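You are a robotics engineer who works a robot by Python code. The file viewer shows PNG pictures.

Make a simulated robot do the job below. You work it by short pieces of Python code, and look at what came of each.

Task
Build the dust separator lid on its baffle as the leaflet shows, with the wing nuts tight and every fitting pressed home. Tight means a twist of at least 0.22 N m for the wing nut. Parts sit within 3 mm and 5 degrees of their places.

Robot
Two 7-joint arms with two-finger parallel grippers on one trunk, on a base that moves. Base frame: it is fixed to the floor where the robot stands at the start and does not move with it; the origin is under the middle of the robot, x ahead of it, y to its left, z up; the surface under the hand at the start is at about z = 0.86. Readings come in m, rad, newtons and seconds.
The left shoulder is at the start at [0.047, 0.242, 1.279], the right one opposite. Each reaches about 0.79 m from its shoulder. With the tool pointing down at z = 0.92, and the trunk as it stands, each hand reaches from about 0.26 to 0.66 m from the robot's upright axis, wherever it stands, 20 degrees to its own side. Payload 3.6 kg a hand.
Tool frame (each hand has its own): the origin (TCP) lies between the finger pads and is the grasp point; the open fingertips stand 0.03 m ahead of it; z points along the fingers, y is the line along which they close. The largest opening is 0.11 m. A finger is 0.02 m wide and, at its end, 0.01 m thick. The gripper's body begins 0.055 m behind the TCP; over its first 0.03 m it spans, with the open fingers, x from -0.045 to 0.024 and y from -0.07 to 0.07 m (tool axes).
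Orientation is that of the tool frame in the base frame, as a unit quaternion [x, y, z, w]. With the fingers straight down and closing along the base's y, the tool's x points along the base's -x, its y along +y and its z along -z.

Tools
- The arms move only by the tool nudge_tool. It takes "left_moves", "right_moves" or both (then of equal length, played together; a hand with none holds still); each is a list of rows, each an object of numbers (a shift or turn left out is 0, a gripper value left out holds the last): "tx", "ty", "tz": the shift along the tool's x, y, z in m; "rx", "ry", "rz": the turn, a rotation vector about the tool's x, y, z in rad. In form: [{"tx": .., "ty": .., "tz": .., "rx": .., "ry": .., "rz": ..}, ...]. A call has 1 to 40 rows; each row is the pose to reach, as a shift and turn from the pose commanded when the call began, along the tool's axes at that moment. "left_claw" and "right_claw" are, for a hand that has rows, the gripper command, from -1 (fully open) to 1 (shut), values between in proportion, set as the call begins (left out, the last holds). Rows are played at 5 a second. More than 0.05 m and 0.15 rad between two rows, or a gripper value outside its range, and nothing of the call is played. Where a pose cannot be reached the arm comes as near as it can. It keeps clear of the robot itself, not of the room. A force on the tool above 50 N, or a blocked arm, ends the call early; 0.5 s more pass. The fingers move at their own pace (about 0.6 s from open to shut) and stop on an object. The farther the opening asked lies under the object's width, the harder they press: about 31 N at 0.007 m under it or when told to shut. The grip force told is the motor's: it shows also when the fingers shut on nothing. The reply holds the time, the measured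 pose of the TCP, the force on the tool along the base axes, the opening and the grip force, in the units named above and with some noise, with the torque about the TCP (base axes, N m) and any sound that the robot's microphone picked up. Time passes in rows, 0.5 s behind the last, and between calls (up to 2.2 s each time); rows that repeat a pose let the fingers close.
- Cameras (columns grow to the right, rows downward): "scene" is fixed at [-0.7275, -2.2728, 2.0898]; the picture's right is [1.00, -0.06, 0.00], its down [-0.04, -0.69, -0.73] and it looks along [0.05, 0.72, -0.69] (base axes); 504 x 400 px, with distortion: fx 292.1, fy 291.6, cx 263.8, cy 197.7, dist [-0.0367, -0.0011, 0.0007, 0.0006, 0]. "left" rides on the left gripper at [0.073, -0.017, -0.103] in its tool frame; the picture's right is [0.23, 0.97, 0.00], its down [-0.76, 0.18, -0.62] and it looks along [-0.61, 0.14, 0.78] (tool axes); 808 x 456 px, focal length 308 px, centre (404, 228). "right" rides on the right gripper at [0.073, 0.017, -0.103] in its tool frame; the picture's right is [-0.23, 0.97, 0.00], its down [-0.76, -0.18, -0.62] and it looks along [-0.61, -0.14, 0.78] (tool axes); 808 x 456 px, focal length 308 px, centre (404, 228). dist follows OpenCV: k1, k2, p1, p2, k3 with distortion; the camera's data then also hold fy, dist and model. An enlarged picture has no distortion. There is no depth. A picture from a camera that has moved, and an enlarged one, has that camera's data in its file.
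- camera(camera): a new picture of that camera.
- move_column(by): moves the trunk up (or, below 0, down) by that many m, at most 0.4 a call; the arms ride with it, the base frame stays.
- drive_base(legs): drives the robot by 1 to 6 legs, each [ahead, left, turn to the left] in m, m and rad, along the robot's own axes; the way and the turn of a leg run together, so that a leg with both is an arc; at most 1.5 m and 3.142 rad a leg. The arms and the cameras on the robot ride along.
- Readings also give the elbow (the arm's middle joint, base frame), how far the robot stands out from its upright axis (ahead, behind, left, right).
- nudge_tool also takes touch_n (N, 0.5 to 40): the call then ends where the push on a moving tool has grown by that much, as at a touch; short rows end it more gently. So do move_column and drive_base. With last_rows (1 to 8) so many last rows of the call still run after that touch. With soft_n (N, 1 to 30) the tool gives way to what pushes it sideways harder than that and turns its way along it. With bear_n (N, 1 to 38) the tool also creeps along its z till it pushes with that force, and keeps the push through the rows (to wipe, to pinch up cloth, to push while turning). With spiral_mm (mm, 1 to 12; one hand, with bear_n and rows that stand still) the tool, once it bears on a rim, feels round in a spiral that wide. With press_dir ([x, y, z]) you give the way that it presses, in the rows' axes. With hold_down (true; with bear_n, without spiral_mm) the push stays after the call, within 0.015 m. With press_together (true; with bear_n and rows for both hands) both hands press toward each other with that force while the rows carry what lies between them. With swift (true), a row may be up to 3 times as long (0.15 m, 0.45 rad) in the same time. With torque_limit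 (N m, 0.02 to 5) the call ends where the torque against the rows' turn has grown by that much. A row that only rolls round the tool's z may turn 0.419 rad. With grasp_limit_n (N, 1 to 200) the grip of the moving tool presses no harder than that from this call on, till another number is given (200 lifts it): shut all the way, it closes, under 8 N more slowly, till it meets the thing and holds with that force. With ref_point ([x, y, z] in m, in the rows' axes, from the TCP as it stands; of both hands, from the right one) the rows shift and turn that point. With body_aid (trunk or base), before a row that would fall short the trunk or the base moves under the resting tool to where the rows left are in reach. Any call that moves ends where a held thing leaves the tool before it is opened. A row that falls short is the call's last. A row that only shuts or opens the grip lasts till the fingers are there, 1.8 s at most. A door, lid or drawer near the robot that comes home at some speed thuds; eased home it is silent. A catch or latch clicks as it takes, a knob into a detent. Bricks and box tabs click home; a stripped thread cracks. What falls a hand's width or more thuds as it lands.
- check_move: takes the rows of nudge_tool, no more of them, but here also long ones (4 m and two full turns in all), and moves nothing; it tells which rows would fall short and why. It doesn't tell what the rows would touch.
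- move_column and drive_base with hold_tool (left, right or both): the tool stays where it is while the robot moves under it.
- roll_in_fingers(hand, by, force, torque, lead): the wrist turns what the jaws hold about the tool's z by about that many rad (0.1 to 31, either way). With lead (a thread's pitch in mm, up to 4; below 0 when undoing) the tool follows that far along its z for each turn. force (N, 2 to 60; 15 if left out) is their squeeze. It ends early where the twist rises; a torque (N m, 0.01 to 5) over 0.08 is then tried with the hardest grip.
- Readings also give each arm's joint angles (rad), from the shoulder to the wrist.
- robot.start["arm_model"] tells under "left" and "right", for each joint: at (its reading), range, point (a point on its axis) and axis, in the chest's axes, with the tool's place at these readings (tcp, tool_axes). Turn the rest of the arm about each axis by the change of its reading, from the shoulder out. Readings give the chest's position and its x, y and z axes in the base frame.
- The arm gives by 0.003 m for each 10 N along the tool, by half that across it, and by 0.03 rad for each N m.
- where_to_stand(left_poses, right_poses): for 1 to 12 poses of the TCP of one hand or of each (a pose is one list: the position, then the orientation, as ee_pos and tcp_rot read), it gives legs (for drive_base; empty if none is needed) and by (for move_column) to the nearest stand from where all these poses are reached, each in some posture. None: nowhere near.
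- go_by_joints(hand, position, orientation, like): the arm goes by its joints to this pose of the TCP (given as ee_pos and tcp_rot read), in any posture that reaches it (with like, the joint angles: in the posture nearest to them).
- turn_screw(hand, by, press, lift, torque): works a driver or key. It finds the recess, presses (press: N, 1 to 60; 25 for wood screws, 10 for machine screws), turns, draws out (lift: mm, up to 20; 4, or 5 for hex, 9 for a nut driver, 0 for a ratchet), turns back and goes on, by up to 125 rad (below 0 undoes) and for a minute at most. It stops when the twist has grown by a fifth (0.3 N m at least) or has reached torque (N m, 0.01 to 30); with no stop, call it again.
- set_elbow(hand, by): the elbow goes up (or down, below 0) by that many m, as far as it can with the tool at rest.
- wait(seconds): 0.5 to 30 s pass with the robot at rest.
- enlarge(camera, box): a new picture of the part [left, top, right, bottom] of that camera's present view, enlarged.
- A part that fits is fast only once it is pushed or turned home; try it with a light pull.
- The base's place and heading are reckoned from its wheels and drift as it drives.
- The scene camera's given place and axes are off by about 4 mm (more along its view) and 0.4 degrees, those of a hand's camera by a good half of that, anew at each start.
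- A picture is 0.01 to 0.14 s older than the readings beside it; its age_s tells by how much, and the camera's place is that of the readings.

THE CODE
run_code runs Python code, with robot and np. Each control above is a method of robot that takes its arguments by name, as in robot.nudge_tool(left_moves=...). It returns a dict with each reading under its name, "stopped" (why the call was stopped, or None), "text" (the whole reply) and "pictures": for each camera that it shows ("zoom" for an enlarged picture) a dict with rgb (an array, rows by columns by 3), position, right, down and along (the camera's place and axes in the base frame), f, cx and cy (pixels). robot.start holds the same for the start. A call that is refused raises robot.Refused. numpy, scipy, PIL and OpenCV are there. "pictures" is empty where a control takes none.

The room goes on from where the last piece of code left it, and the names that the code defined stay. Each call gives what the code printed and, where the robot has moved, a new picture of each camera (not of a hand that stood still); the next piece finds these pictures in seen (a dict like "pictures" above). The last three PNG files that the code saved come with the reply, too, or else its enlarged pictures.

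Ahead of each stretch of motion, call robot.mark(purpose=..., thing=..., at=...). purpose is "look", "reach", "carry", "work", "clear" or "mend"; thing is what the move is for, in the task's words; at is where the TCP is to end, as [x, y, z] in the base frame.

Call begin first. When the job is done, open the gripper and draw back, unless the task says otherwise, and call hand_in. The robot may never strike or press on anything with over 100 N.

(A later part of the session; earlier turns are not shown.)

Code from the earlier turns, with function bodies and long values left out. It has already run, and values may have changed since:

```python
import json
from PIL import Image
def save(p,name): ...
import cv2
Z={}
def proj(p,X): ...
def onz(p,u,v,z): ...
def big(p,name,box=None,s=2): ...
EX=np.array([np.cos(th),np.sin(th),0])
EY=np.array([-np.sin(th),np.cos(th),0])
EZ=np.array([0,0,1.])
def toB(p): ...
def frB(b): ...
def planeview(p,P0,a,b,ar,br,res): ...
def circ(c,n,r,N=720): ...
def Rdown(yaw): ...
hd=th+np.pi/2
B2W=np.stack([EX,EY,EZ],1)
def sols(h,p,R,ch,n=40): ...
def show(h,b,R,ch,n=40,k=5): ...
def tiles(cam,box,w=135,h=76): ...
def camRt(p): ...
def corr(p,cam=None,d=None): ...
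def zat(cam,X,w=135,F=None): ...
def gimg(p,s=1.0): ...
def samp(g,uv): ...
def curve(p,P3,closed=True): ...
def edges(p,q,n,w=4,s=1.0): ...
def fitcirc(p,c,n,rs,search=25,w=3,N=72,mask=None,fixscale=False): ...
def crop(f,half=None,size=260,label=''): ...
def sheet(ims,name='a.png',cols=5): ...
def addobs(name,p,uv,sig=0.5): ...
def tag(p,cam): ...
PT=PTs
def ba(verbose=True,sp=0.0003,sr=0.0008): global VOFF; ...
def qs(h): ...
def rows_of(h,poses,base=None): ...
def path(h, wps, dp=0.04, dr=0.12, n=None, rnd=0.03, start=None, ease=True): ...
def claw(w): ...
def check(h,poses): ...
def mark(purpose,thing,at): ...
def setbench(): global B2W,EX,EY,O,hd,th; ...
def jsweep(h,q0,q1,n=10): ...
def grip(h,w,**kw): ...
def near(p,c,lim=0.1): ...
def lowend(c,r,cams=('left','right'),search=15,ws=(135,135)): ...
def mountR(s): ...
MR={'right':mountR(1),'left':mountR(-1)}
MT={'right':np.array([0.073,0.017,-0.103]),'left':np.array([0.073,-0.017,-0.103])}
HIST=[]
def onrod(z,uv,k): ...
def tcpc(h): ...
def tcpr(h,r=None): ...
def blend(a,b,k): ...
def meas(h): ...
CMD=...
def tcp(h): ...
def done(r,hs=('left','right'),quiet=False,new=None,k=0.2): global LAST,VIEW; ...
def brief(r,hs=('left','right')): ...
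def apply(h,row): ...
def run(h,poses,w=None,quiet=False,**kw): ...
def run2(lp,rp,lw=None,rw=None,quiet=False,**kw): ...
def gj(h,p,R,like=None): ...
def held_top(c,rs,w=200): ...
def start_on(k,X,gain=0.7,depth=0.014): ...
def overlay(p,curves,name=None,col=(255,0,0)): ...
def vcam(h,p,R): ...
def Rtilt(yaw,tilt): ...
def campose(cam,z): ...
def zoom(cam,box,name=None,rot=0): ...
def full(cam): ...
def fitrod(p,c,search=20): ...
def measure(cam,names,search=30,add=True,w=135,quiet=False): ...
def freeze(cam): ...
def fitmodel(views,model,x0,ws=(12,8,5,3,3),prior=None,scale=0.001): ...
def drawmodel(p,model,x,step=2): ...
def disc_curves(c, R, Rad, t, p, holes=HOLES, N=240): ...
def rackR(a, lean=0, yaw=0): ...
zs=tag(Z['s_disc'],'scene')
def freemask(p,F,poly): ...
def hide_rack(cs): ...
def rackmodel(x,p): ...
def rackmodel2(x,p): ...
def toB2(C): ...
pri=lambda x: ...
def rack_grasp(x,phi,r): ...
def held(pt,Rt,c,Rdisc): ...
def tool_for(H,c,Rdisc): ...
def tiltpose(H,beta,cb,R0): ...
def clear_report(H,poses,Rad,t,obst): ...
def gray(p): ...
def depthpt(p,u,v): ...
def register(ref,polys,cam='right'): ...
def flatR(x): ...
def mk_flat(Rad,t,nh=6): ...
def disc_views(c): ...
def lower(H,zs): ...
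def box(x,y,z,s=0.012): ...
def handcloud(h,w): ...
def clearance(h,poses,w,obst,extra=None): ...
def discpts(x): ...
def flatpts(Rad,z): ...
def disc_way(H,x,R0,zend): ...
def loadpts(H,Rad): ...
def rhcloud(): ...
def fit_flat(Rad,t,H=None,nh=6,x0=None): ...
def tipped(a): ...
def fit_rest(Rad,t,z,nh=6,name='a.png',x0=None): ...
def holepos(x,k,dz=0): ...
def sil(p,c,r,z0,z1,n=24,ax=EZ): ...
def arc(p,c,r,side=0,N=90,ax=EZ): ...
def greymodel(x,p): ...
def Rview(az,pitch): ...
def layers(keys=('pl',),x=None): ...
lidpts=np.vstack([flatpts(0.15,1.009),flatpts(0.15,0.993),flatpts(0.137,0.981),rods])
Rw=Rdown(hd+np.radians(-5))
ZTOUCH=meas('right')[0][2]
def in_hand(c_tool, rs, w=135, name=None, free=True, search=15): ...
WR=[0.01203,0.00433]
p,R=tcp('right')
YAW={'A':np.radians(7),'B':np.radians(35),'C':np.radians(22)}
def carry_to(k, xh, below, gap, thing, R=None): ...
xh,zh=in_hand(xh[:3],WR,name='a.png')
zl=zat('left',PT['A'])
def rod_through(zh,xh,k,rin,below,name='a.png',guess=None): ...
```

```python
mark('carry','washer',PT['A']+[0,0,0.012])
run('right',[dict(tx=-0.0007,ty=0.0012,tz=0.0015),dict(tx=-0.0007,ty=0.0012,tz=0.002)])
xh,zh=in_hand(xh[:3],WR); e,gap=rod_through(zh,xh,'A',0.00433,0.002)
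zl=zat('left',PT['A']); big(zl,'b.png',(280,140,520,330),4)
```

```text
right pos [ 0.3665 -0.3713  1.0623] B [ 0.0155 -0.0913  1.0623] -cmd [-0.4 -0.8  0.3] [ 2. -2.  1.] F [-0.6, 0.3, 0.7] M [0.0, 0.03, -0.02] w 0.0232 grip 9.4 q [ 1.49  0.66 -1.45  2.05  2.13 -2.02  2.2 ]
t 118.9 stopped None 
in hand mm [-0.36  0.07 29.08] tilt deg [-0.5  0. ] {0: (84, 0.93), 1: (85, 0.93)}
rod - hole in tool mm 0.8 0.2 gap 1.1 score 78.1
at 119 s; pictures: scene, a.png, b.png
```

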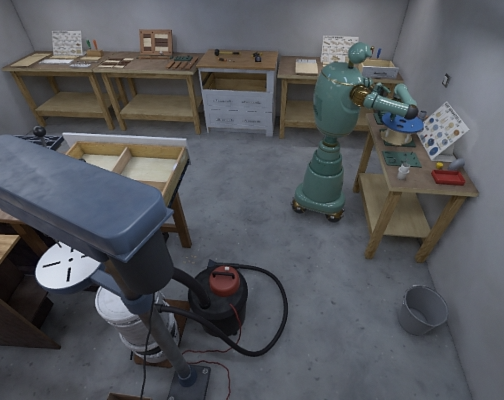

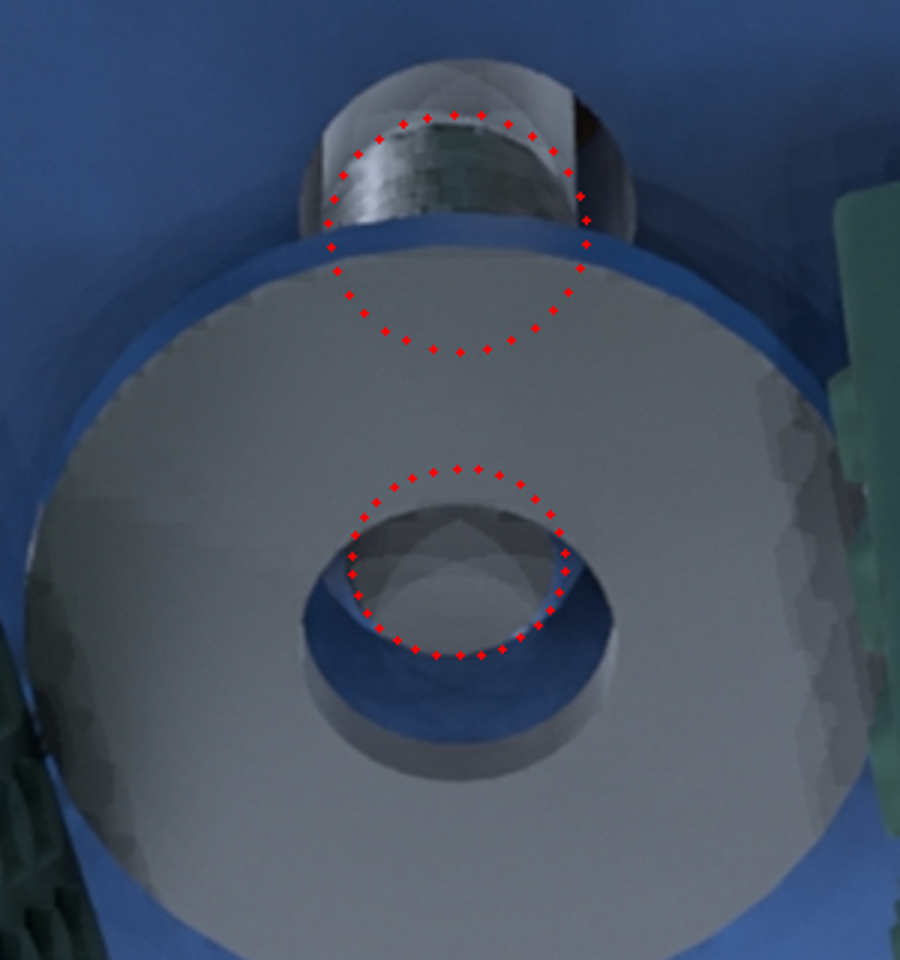

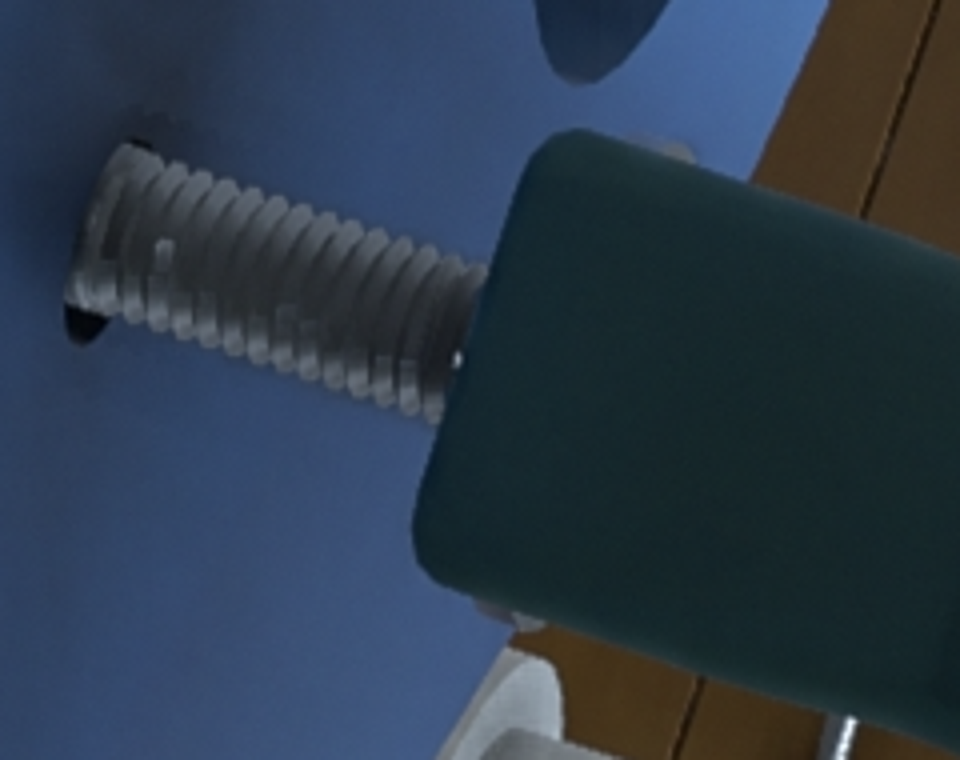

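```python
r=run('right',[dict(tz=a,ty=0.0001) for a in(0.002,0.004,0.0065,0.010,0.014,0.018,0.021)],touch_n=3)
zz=zoom('right',[338,145,473,221],'a.png'); zl=zat('left',PT['A']); big(zl,'b.png',(240,120,520,330),3)
```

```text
right pos [ 0.366  -0.3703  1.0405] B [ 0.0147 -0.092   1.0405] -cmd [-0.8  0.  -0.5] [ 1. -2.  1.] F [0.2, 0.0, 0.6] M [0.0, -0.02, -0.03] w 0.0232 grip 9.1 q [ 1.43  0.66 -1.46  2.05  2.06 -1.99  2.18]
t 120.8 stopped None
at 121 s; pictures: scene, right, a.png, b.png
```

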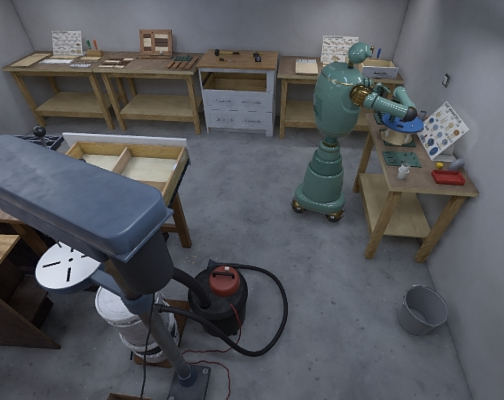

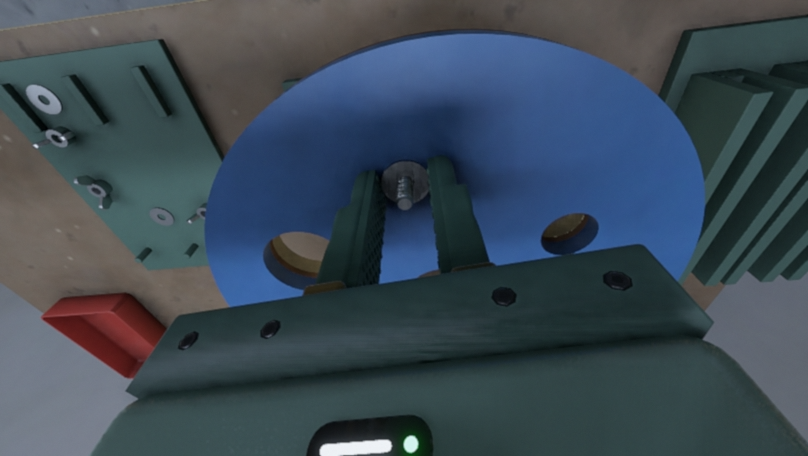

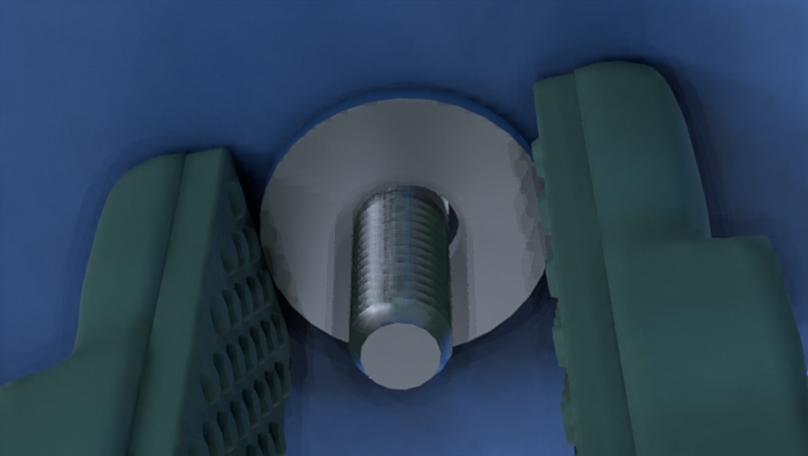

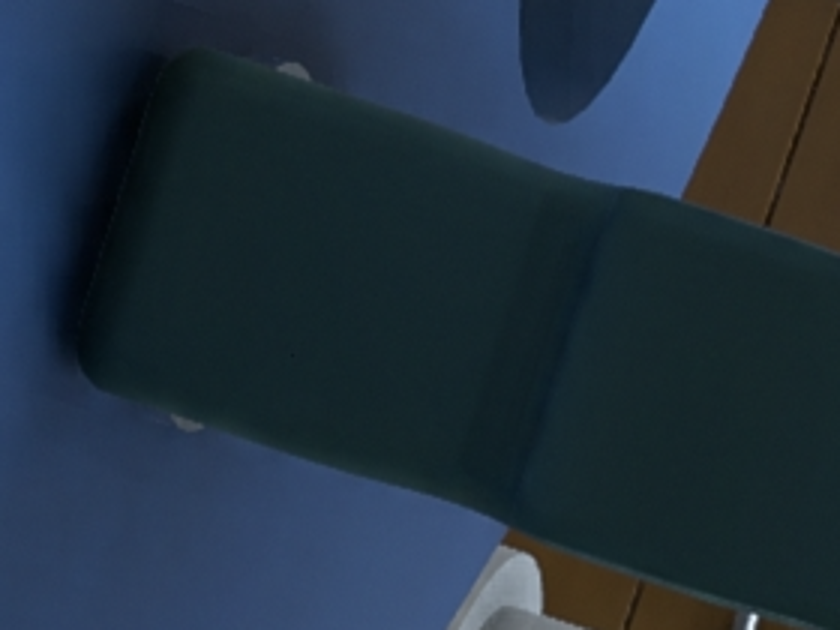

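```python
def fetch_washer(k,yaw):
    p,R=tcp('right'); Rk=Rdown(hd+np.radians(yaw)); g=np.r_[PT[k][:2],ZTOUCH+0.0035]; d=(g-p)*[1,1,0]; d/=np.linalg.norm(d)
    ps=path('right',[(np.r_[p[:2],1.085],R),(np.r_[(g-0.03*d)[:2],1.08],Rk),(g+[0,0,0.09],Rk),(g+[0,0,0.02],Rk)],dp=0.038,rnd=0.025)+[(g+[0,0,a],Rk) for a in(0.011,0.004,0)]
    clearance('right',ps[2:],0.034,dict(lid=lidpts))
    mark('reach','washer',g); run('right',[(p,R)]*2+ps,w=0.034)
    z=zoom('right',[338,145,473,221]); z['raw']=(MR['right'],MT['right']); z=corr(z)
    zt=meas('right')[0][2]-0.8702; f=fitcirc(z,np.array([0,0,zt]),EZ,WR,30); c=onz(z,*f['uv'],zt); print('washer in tool',c*1000,f['r'],f['inl'])
    assert f['inl']>0.8 and np.abs(c[:2]).max()<0.003
    r=run('right',[dict(tx=float(c[0]),ty=float(c[1]),tz=a) for a in(0.0012,0.0022,0.003,0.0038,0.0046,0.0054,0.0062,0.007)],touch_n=2.5)
    assert r['stopped']
    CMD['right']=(CMD['right'][0],blend(CMD['right'],(CMD['right'][0],Rk),0.7)[1])
    grip('right',0.0,grasp_limit_n=10); return in_hand(np.array([0,0,0.0285]),WR,name='c.png')[0]
mark('clear','washer',tcp('right')[0]+[0,0,0.04])
xh=fetch_washer('w3',22)
carry_to('C',xh,0.002,0.003,'washer')
xh,zh=in_hand(xh[:3],WR); e,gap=rod_through(zh,xh,'C',0.00433,0.002)
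zl=zat('left',PT['C']); big(zl,'b.png',(290,140,530,330),4)
```

```text
lid: fingers 0.036@0 body 0.067@10
right pos [ 0.4128 -0.6655  0.902 ] B [0.2971 0.0056 0.902 ] -cmd [ 0. -0.  0.] [-2.  2.  0.] F [-0.6, -0.4, -0.3] M [-0.01, 0.0, -0.01] w 0.0346 grip 0.1 q [ 0.92  1.21 -1.23  1.66  1.72 -1.49  0.77]
t 125.2 stopped None 
washer in tool [ 0.8035 -0.5109 31.7992] [0.012  0.0043] 1.0
right pos [ 0.4121 -0.6656  0.8975] B [0.2974 0.0049 0.8975] -cmd [0. 0. 0.] [0. 0. 0.] F [-1.8, -0.7, 1.7] M [0.04, 0.03, -0.03] w 0.0346 grip 0.0 q [ 0.91  1.2  -1.23  1.65  1.71 -1.48  0.76]
t 127.1 stopped stopped in row 7 (right hand): the force on the tool changed by as much as was asked; the commanded pose now lies on the row's line, as far along as the tool got ["stopped in row 7 (right hand): the force on the tool changed by as much as was asked; the commanded pose now lies on the row's line, as far along as the tool got"]
right pos [ 0.4125 -0.6655  0.8975] B [0.2972 0.0053 0.8975] -cmd [0.3 0.1 0. ] [-1.  2. -0.] F [1.1, -0.7, 0.5] M [0.01, -0.01, -0.02] w 0.0217 grip 8.7 q [ 0.91  1.2  -1.23  1.65  1.71 -1.48  0.76]
t 128.5 stopped None 
in hand mm [-1.08  0.17 28.34] tilt deg [0.1 0. ] {0: (72, 0.86), 1: (90, 1.0)}
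lid: fingers 0.045@8 body 0.067@0
right pos [ 0.4897 -0.4568  1.0643] B [0.0783 0.0449 1.0643] -cmd [0.5 0.5 0.7] [-3.  2. -1.] F [0.8, 0.3, -0.1] M [-0.01, -0.02, -0.02] w 0.0217 grip 8.9 q [ 1.4   0.72 -1.27  1.6   2.11 -2.12  1.46]
t 131.5 stopped None 
in hand mm [-1.17  0.2  28.46] tilt deg [ 0.1 -0. ] {0: (72, 0.83), 1: (89, 0.99)}
rod - hole in tool mm -0.3 -0.5 gap 3.5 score 72.7
at 132 s; pictures: scene, right, c.png, a.png, b.png
```

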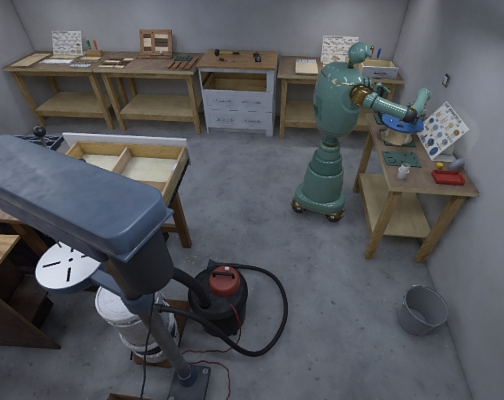

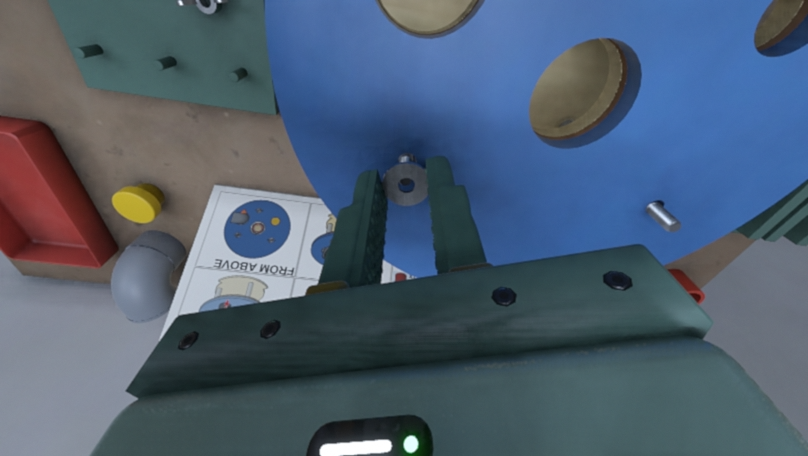

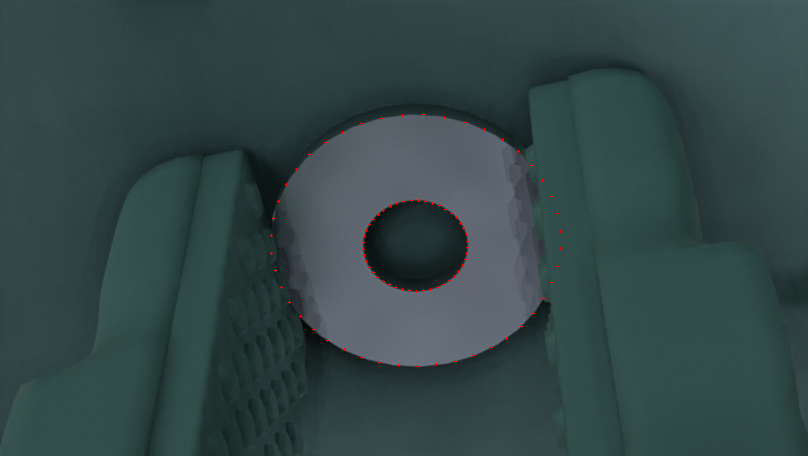

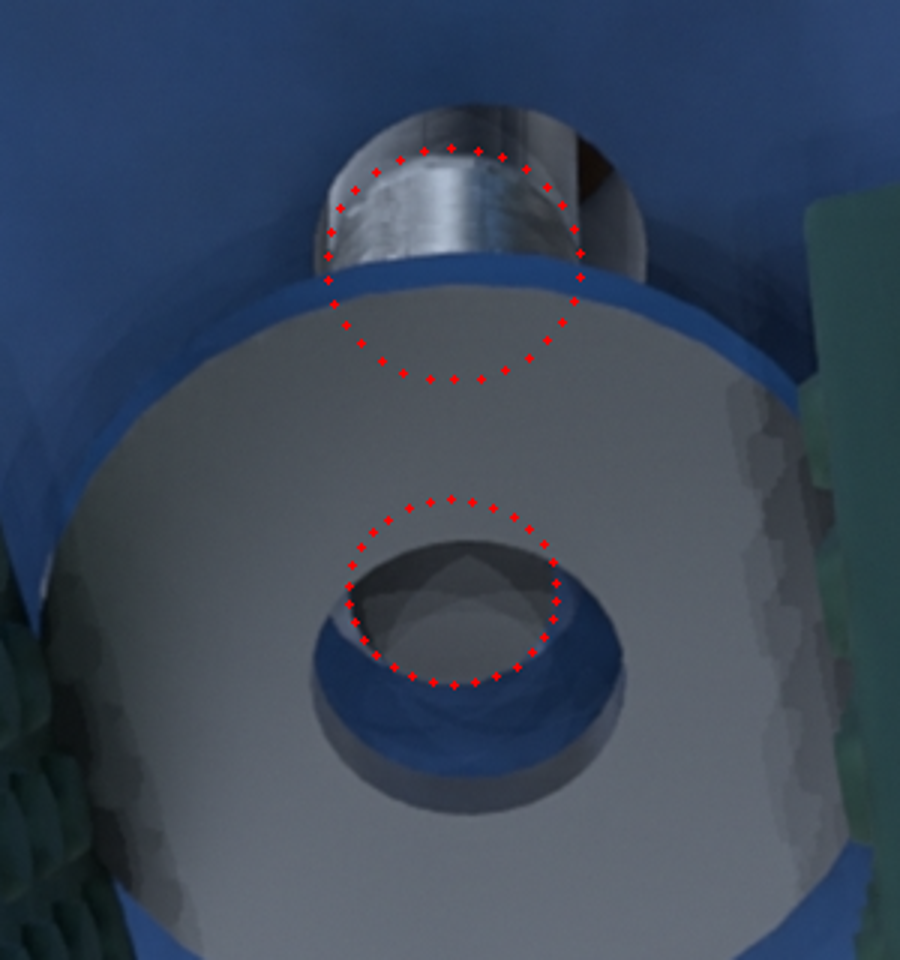

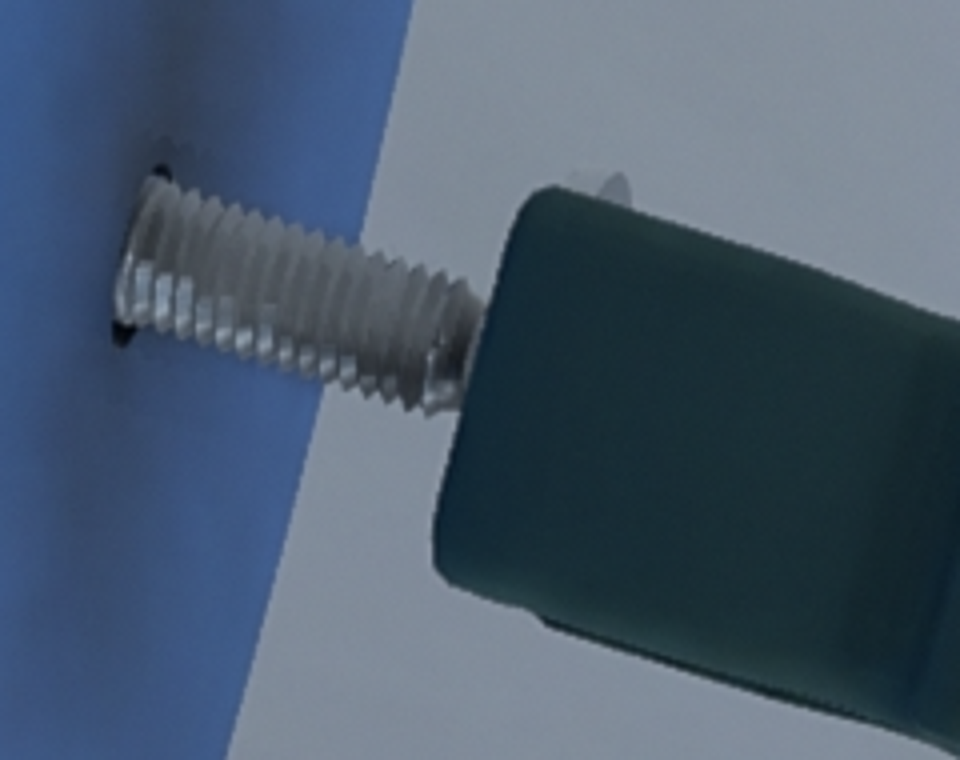

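```python
def thread_washer(ex,ey,gap):
    zs=[0.4*gap,gap-0.0005,gap+0.0015,gap+0.004,gap+0.008,gap+0.012,gap+0.016,gap+0.019]
    return run('right',[dict(tx=ex,ty=ey,tz=float(a)) for a in zs],touch_n=3)
mark('carry','washer',PT['C']+[0,0,0.011])
r=thread_washer(-0.00015,-0.0005,0.0035)
zoom('right',[338,145,473,221],'d.png')
assert not r['stopped']
mark('clear','washer',tcp('right')[0]+[0,0,0.04])
xh=fetch_washer('w2',88)
carry_to('B',xh,0.002,0.003,'washer')
xh,zh=in_hand(xh[:3],WR); e,gap=rod_through(zh,xh,'B',0.00433,0.002)
zl=zat('left',PT['B']); big(zl,'b.png',(250,0,550,230),3)
Image.open('d.png').save('c.png')
```

```text
right pos [ 0.4885 -0.4585  1.0419] B [0.0801 0.0441 1.0419] -cmd [-0.7 -0.5  0.7] [-0. -0. -0.] F [0.3, 0.2, 0.2] M [0.02, -0.03, -0.01] w 0.0217 grip 9.3 q [ 1.35  0.71 -1.26  1.59  2.05 -2.07  1.42]
t 133.5 stopped None 
lid: fingers 0.040@0 body 0.109@0
right pos [ 0.2816 -0.6694  0.9077] B [ 0.3239 -0.123   0.9077] -cmd [-0.2 -1.   5.8] [ -3. -13.  -3.] F [-3.8, -1.2, 17.6] M [-0.19, -0.32, -0.06] w 0.0334 grip 0.0 q [ 0.76  1.56 -1.33  2.13  1.5  -1.21 -0.25]
t 138.2 stopped None 
washer in tool [-0.2957 -0.4457 37.5087] [0.012  0.0043] 0.9305555555555556
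right pos [ 0.2818 -0.669   0.907 ] B [ 0.3235 -0.1228  0.907 ] -cmd [0. 0. 0.] [0. 0. 0.] F [0.4, -0.6, 3.7] M [-0.05, -0.1, -0.05] w 0.0339 grip 0.4 q [ 0.76  1.56 -1.33  2.13  1.5  -1.22 -0.24]
t 139.3 stopped stopped in row 3 (right hand): the force on the tool changed by as much as was asked; the commanded pose now lies on the row's line, as far along as the tool got ["stopped in row 3 (right hand): the force on the tool changed by as much as was asked; the commanded pose now lies on the row's line, as far along as the tool got"]
right pos [ 0.2813 -0.6685  0.9071] B [ 0.3231 -0.1234  0.9071] -cmd [-0.4  0.4  0.1] [ 1. -0.  4.] F [0.3, -0.7, 0.5] M [0.05, 0.02, 0.01] w 0.0 grip 3.0 q [ 0.76  1.56 -1.33  2.13  1.51 -1.22 -0.25]
t 141.4 stopped None 
in hand mm [ 3.64 -0.23 26.17] tilt deg [15.9 -4.1] {0: (34, 0.53), 1: (2, 0.5)}
lid: fingers 0.041@13 body 0.107@12
right pos [ 0.5262 -0.3039  1.0628] B [-0.0786  0.0542  1.0628] -cmd [-0.   0.1  1.3] [2. 4. 2.] F [0.4, 0.3, -0.1] M [-0.02, -0.01, 0.02] w 0.0 grip 3.5 q [ 1.42  0.22 -1.23  1.14  2.   -2.15  1.27]
t 145.6 stopped None 
in hand mm [ 1.26 -1.18 28.04] tilt deg [-0.9 -3.4] {0: (17, 0.53), 1: (13, 0.54)}
rod - hole in tool mm 2.9 3.0 gap 2.2 score -7.8
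at 146 s; pictures: scene, right, a.png, b.png, c.png
```

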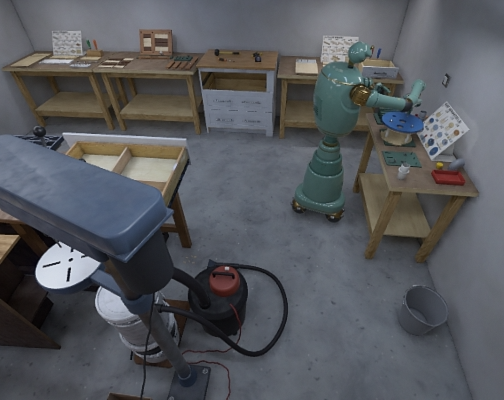

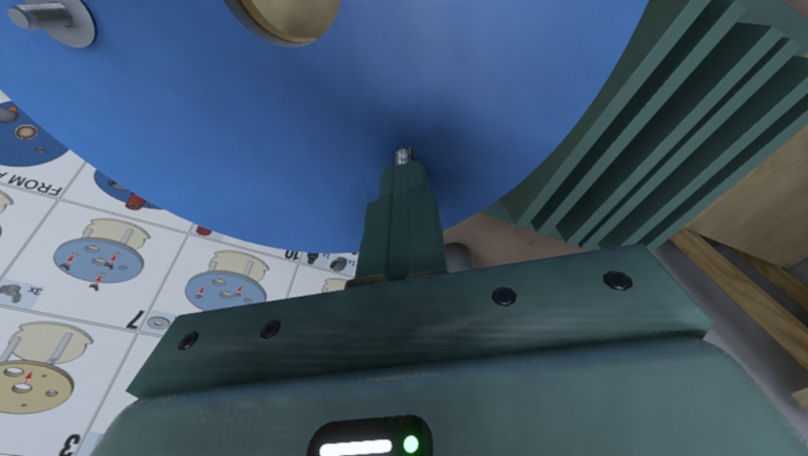

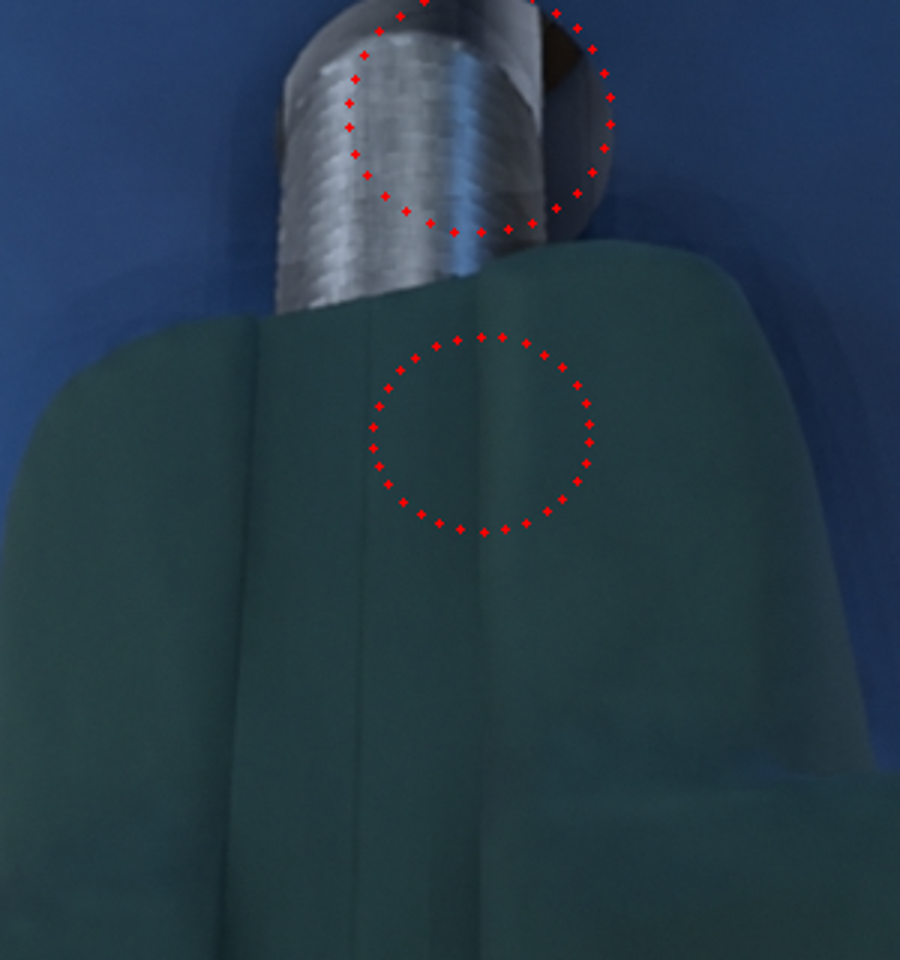

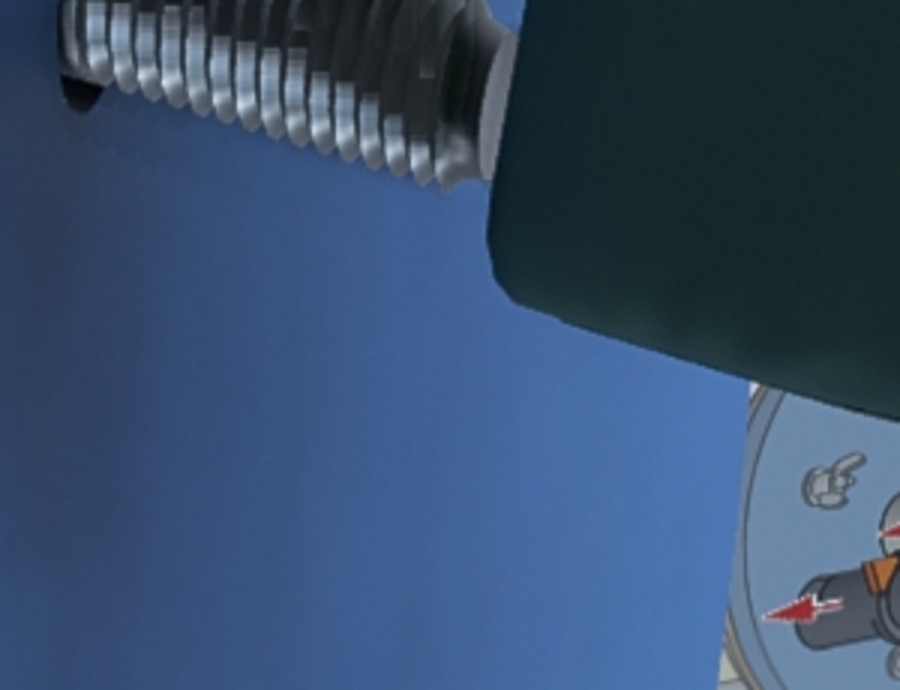

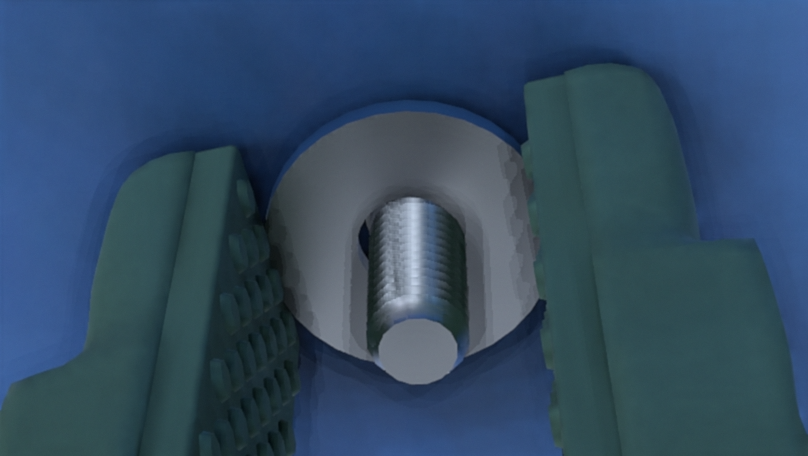

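```python
import glob,os
fl=sorted(glob.glob('*_zoom.png'),key=lambda s:int(s.split('_')[0])); print(fl[-8:])
ims=[np.array(Image.open(f).convert('RGB')) for f in fl[-6:-3]]
Image.fromarray(np.vstack(ims)).save('a.png')
zs=zoom('scene',[378,145,422,180],'b.png'); big(zs,'b.png')
```

```text
[]
Traceback (most recent call last):
  File "code88", line 4, in <module>
    Image.fromarray(np.vstack(ims)).save('a.png')
                    ~~~~~~~~~^^^^^
ValueError: need at least one array to concatenate
at 146 s; pictures: none, as the robot has not moved
```

```python
print(os.getcwd(),os.listdir('.')[:20])
zs=zoom('scene',[378,145,422,180]); big(zs,'a.png')
p=corr(Z['r_w']); Image.fromarray(planeview(p,frB((0.285,-0.1,0.876)),EX,EY,(-0.09,0.09),(-0.06,0.05),0.0002)).save('b.png')
for h,c,a,b in HIST[-3:]: print(c[0],a[0],B2W.T@a[1])
```

```text
/workdir/runs/start0 ['now.json', '.link', '.new', 'a.png', '.mark', 'c.png', '.shown', 'd.png', 'printed.txt', 'pics', 'b.png']
[ 0.2818 -0.6684  0.902 ] [ 0.2818 -0.6696  0.9069] [[ 0.9993 -0.0375  0.0005]
 [-0.0375 -0.9992  0.0128]
 [ 0.0001 -0.0128 -0.9999]]
[ 0.2818 -0.669   0.907 ] [ 0.2811 -0.6686  0.907 ] [[ 0.9995 -0.0303  0.0011]
 [-0.0303 -0.9995  0.0043]
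 [ 0.001  -0.0044 -1.    ]]
[ 0.5262 -0.304   1.0612] [ 0.526  -0.3043  1.0626] [[ 0.5766 -0.817  -0.0022]
 [-0.817  -0.5766 -0.0052]
 [ 0.003   0.0048 -1.    ]]
at 146 s; pictures: a.png, b.png
```

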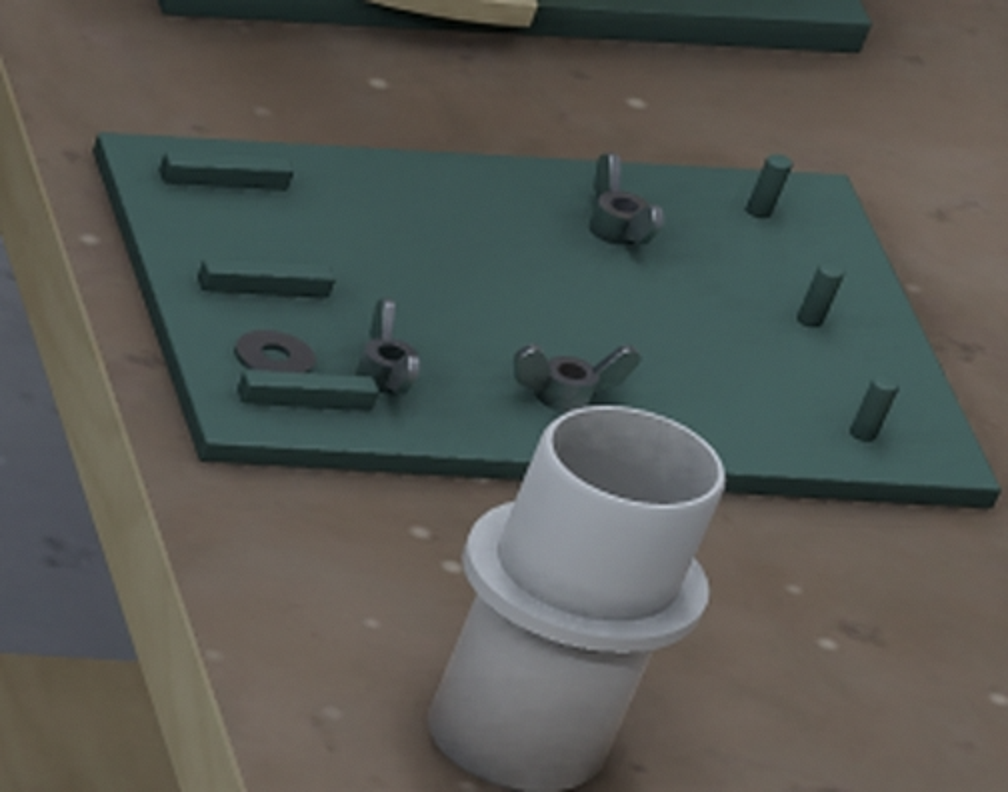

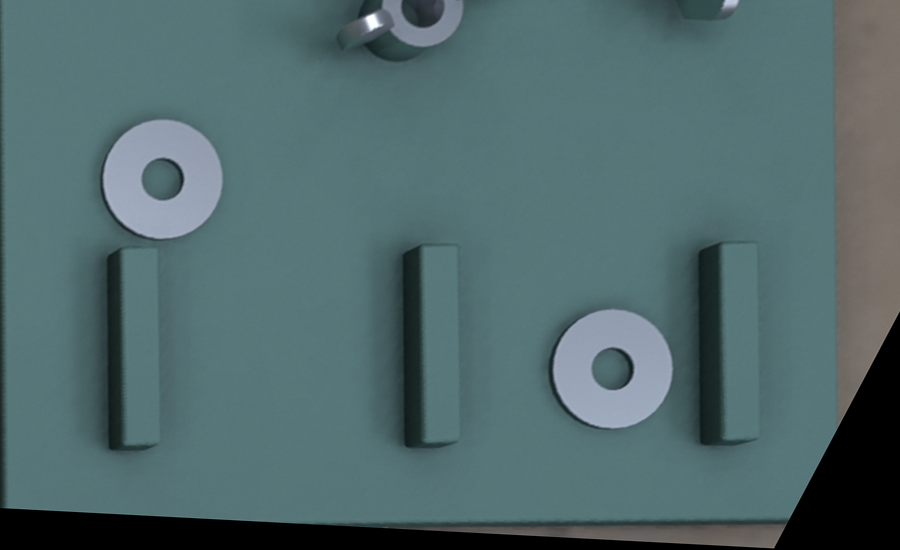

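```python
fl=sorted(glob.glob('pics/*')); print(len(fl),fl[-40:])
```

```text
1390 ['pics/664_right.json', 'pics/664_right.png', 'pics/665_zoom.json', 'pics/665_zoom.png', 'pics/666_right.json', 'pics/666_right.png', 'pics/668_right.json', 'pics/668_right.png', 'pics/669_right.json', 'pics/669_right.png', 'pics/671_right.json', 'pics/671_right.png', 'pics/672_right.json', 'pics/672_right.png', 'pics/673_right.json', 'pics/673_right.png', 'pics/674_zoom.json', 'pics/674_zoom.png', 'pics/676_right.json', 'pics/676_right.png', 'pics/677_right.json', 'pics/677_right.png', 'pics/678_right.json', 'pics/678_right.png', 'pics/679_zoom.json', 'pics/679_zoom.png', 'pics/680_right.json', 'pics/680_right.png', 'pics/681_left.json', 'pics/681_left.png', 'pics/682_zoom.json', 'pics/682_zoom.png', 'pics/683_left.json', 'pics/683_left.png', 'pics/683_right.json', 'pics/683_right.png', 'pics/683_scene.json', 'pics/683_scene.png', 'pics/684_zoom.json', 'pics/684_zoom.png']
at 146 s; pictures: none, as the robot has not moved
```

```python
def loadpic(f):
    j=json.load(open(f.replace('.png','.json'))); j['rgb']=np.array(Image.open(f).convert('RGB')); return j
print({k:v for k,v in loadpic('pics/680_right.png').items() if k!='rgb'})
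prev=None; sel=[]
for f in sorted(glob.glob('pics/*_right.png'),key=lambda s:int(s[5:].split('_')[0])):
    n=int(f[5:].split('_')[0])
    if n<540: continue
    j=json.load(open(f.replace('.png','.json'))); pos=np.array(j.get('position',j.get('pos',[0,0,0])))
    if prev is None or np.linalg.norm(pos-prev)>0.002: print(n,toB(pos)); sel.append(f)
    prev=pos
```

```text
{'position': [0.4535, -0.3192, 1.1664], 'right': [-0.2078, 0.9782, 0.0038], 'down': [0.7681, 0.1607, 0.6199], 'along': [0.6058, 0.1317, -0.7846], 'f': 307.5, 'cx': 404.0, 'cy': 228.0, 'age_s': 0.053}
540 [ 0.0921 -0.1307  1.3426]
548 [ 0.0374 -0.0646  1.1172]
572 [ 0.2099 -0.1556  1.0571]
584 [ 0.2075 -0.1551  1.0046]
591 [ 0.2084 -0.1553  1.0009]
602 [ 0.209  -0.153   1.0509]
608 [ 0.0081 -0.167   1.1673]
617 [ 0.0075 -0.1667  1.1645]
626 [ 0.0068 -0.167   1.1423]
634 [ 0.3083 -0.0686  1.0052]
640 [ 0.3096 -0.0689  1.0006]
648 [ 0.089  -0.0284  1.1671]
657 [ 0.091  -0.0294  1.1447]
662 [ 0.3961 -0.1446  1.0116]
668 [ 0.3953 -0.1439  1.0097]
676 [-0.0509 -0.0147  1.1664]
at 146 s; pictures: none, as the robot has not moved
```

```python
ims=[]
for n in (572,584,591,602,626,668):
    p=loadpic('pics/%d_right.png'%n); p={k:(np.array(v) if isinstance(v,list) else v) for k,v in p.items()}; p['cam']='right'; p=corr(p)
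    im=planeview(p,frB((0.285,-0.05,0.878)),EX,EY,(-0.1,0.1),(-0.1,0.1),0.0005); cv2.putText(im,str(n),(5,15),0,0.5,(255,255,0),1); ims.append(im[:400,:400])
sheet(ims,'a.png',3)
```

```text
at 146 s; pictures: a.png
```

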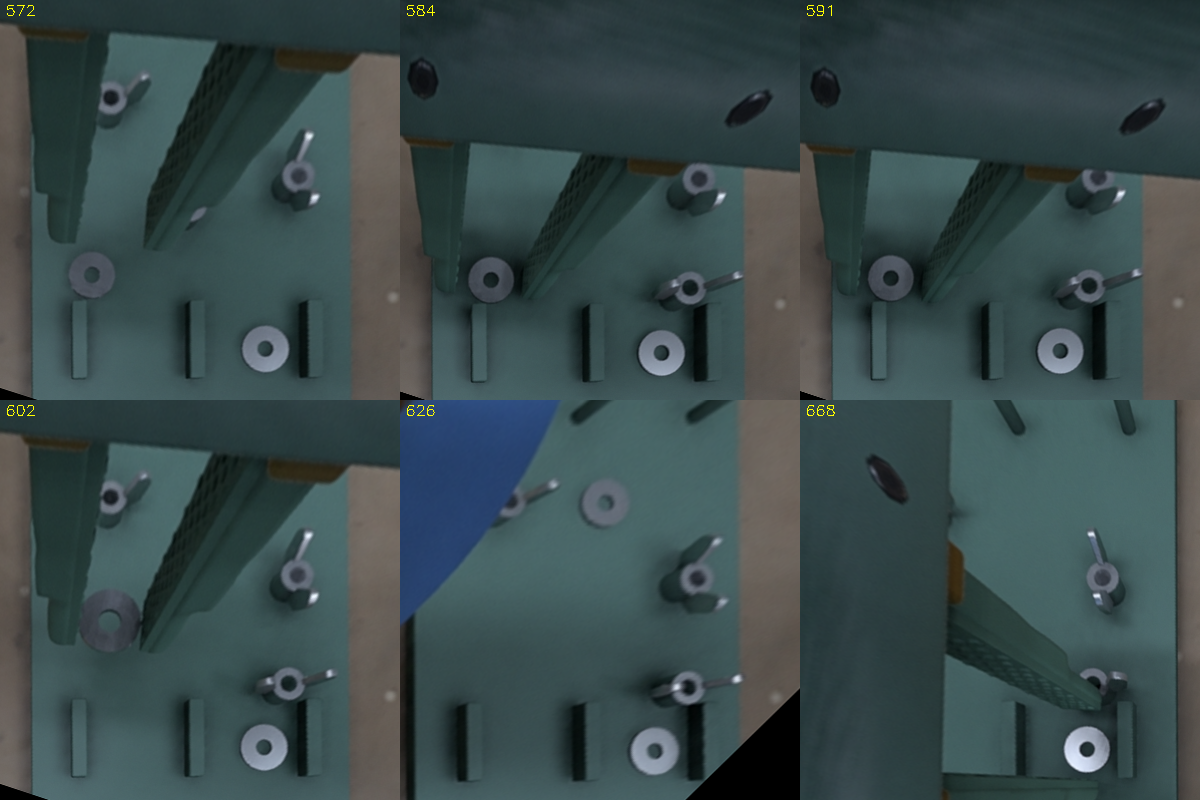

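```python
p,R=tcp('right'); Rk=Rdown(hd+np.radians(92)); g=np.r_[PT['w2'][:2],ZTOUCH+0.03]; d=(g-p)*[1,1,0]; d/=np.linalg.norm(d)
ps=path('right',[(np.r_[p[:2],1.088],R),(np.r_[(g-0.06*d)[:2],1.075],Rk),(g+[0,0,0.05],Rk),(g,Rk)],dp=0.038,rnd=0.03)
clearance('right',ps[2:],0.016,dict(lid=lidpts))
mark('mend','washer',g); run('right',ps,w=0.016,grasp_limit_n=10)
F=full('right'); z=zoom('right',[300,90,520,214])
Image.fromarray(planeview(z,frB((0.325,-0.11,0.878)),EX,EY,(-0.05,0.05),(-0.05,0.05),0.00014)).save('a.png')
```

```text
lid: fingers 0.041@4 body 0.106@3
right pos [ 0.2809 -0.6685  0.9274] B [ 0.3232 -0.1238  0.9274] -cmd [-0.7 -0.1 -0.9] [ 5.  2. -1.] F [0.4, -0.6, 0.1] M [0.0, 0.0, 0.07] w 0.0161 grip 0.0 q [ 0.58  1.59 -1.1   2.16  1.58 -1.26 -0.32]
t 149.1 stopped None
at 149 s; pictures: scene, right, a.png
```

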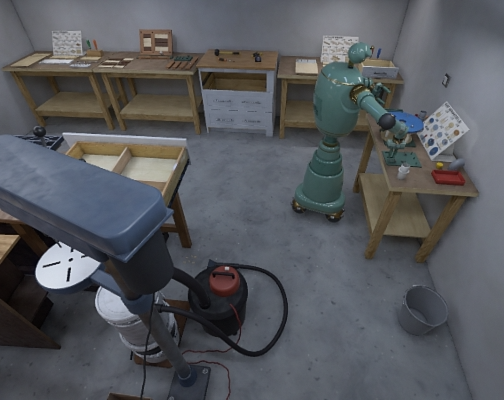

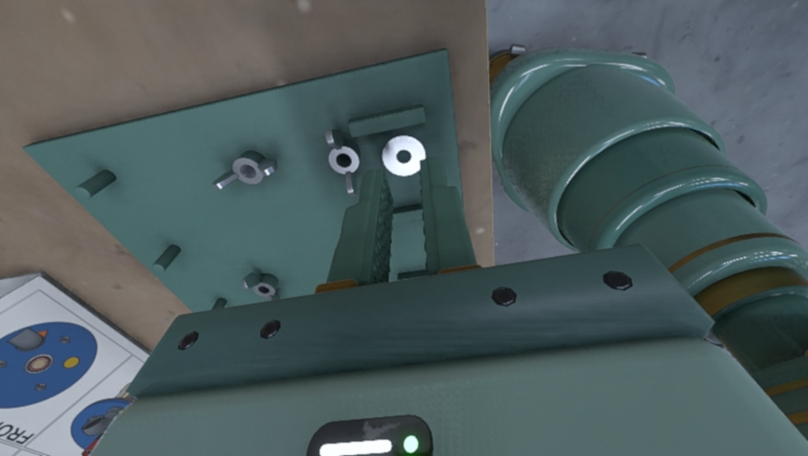

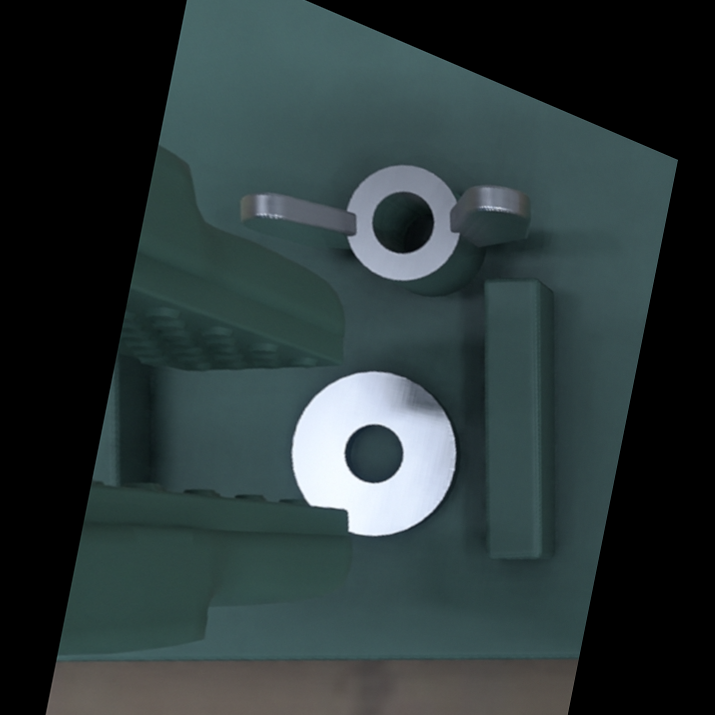

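```python
def ring_in_tool(zt,rs,search=30,guess=(0,0),w=135):
    v=dict(vcam('right',np.zeros(3),np.eye(3))); u=proj(v,np.r_[guess,zt]); z=zoom('right',[u[0]-w/2,u[1]-w*0.282,u[0]+w/2,u[1]+w*0.282]); z['raw']=(MR['right'],MT['right']); z=corr(z)
    f=fitcirc(z,np.r_[guess,zt],EZ,rs,search); c=onz(z,*f['uv'],zt); print('ring in tool',(c*1000).round(2),(f['r']*1000).round(2),round(f['inl'],2)); return c,f
c,f=ring_in_tool(meas('right')[0][2]-0.8700,WR); assert f['inl']>0.7
dz=meas('right')[0][2]-ZTOUCH-0.0035
mark('reach','washer',np.r_[PT['w2'][:2],ZTOUCH])
r=run('right',[dict(tx=float(c[0]),ty=float(c[1]),tz=float(dz*a)) for a in(0.15,0.33,0.5,0.67,0.85,1.0)],w=0.0285,touch_n=3)
assert not r['stopped']
c,f=ring_in_tool(meas('right')[0][2]-0.8700,WR); assert f['inl']>0.7 and abs(c[1])<0.002
r=run('right',[dict(tx=float(c[0])*0.7,ty=float(c[1]),tz=a) for a in(0.001,0.002,0.003,0.0038,0.0046,0.0054,0.0062)],touch_n=2.5)
zoom('right',[300,124,510,242],'a.png');
```

```text
ring in tool [ 0.83 -0.81 57.36] [12.05  4.34] 0.96
right pos [ 0.2828 -0.6694  0.9078] B [ 0.3237 -0.1218  0.9078] -cmd [0. 0. 0.] [0. 0. 0.] F [-0.1, -0.3, 1.3] M [-0.04, -0.05, 0.01] w 0.0282 grip 0.0 q [ 0.56  1.55 -1.12  2.12  1.53 -1.23 -0.33]
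t 150.9 stopped stopped in row 6 (right hand): the force on the tool changed by as much as was asked; the commanded pose now lies on the row's line, as far along as the tool got ["stopped in row 6 (right hand): the force on the tool changed by as much as was asked; the commanded pose now lies on the row's line, as far along as the tool got"]
Traceback (most recent call last):
  File "code94", line 8, in <module>
    assert not r['stopped']
           ^^^^^^^^^^^^^^^^
AssertionError
at 151 s; pictures: scene, right, 693_zoom.png
```

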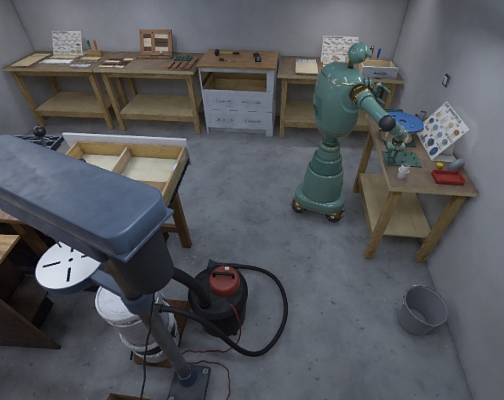

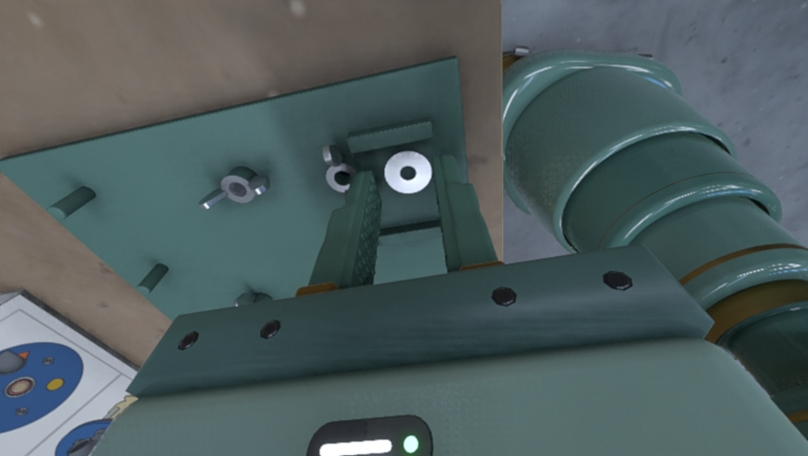

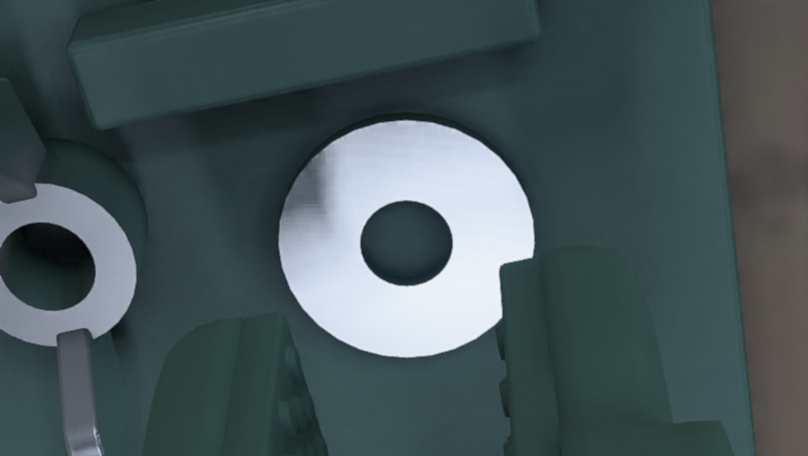

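```python
zt=meas('right')[0][2]
c,f=ring_in_tool(zt-0.8700,WR); cn,fn=ring_in_tool(zt-0.878,[0.008,0.0043],guess=(0.008,-0.031))
sheet([crop(f,size=400),crop(fn,size=400)])
print('gap from',cn[1]+0.008,'to',c[1]-0.012)
```

```text
ring in tool [ 0.4   1.4  37.85] [12.    4.32] 0.99
ring in tool [  9.1  -29.55  29.85] [8.06 4.38] 0.67
gap from -0.021552670060108563 to -0.010601721435878998
at 151 s; pictures: a.png
```

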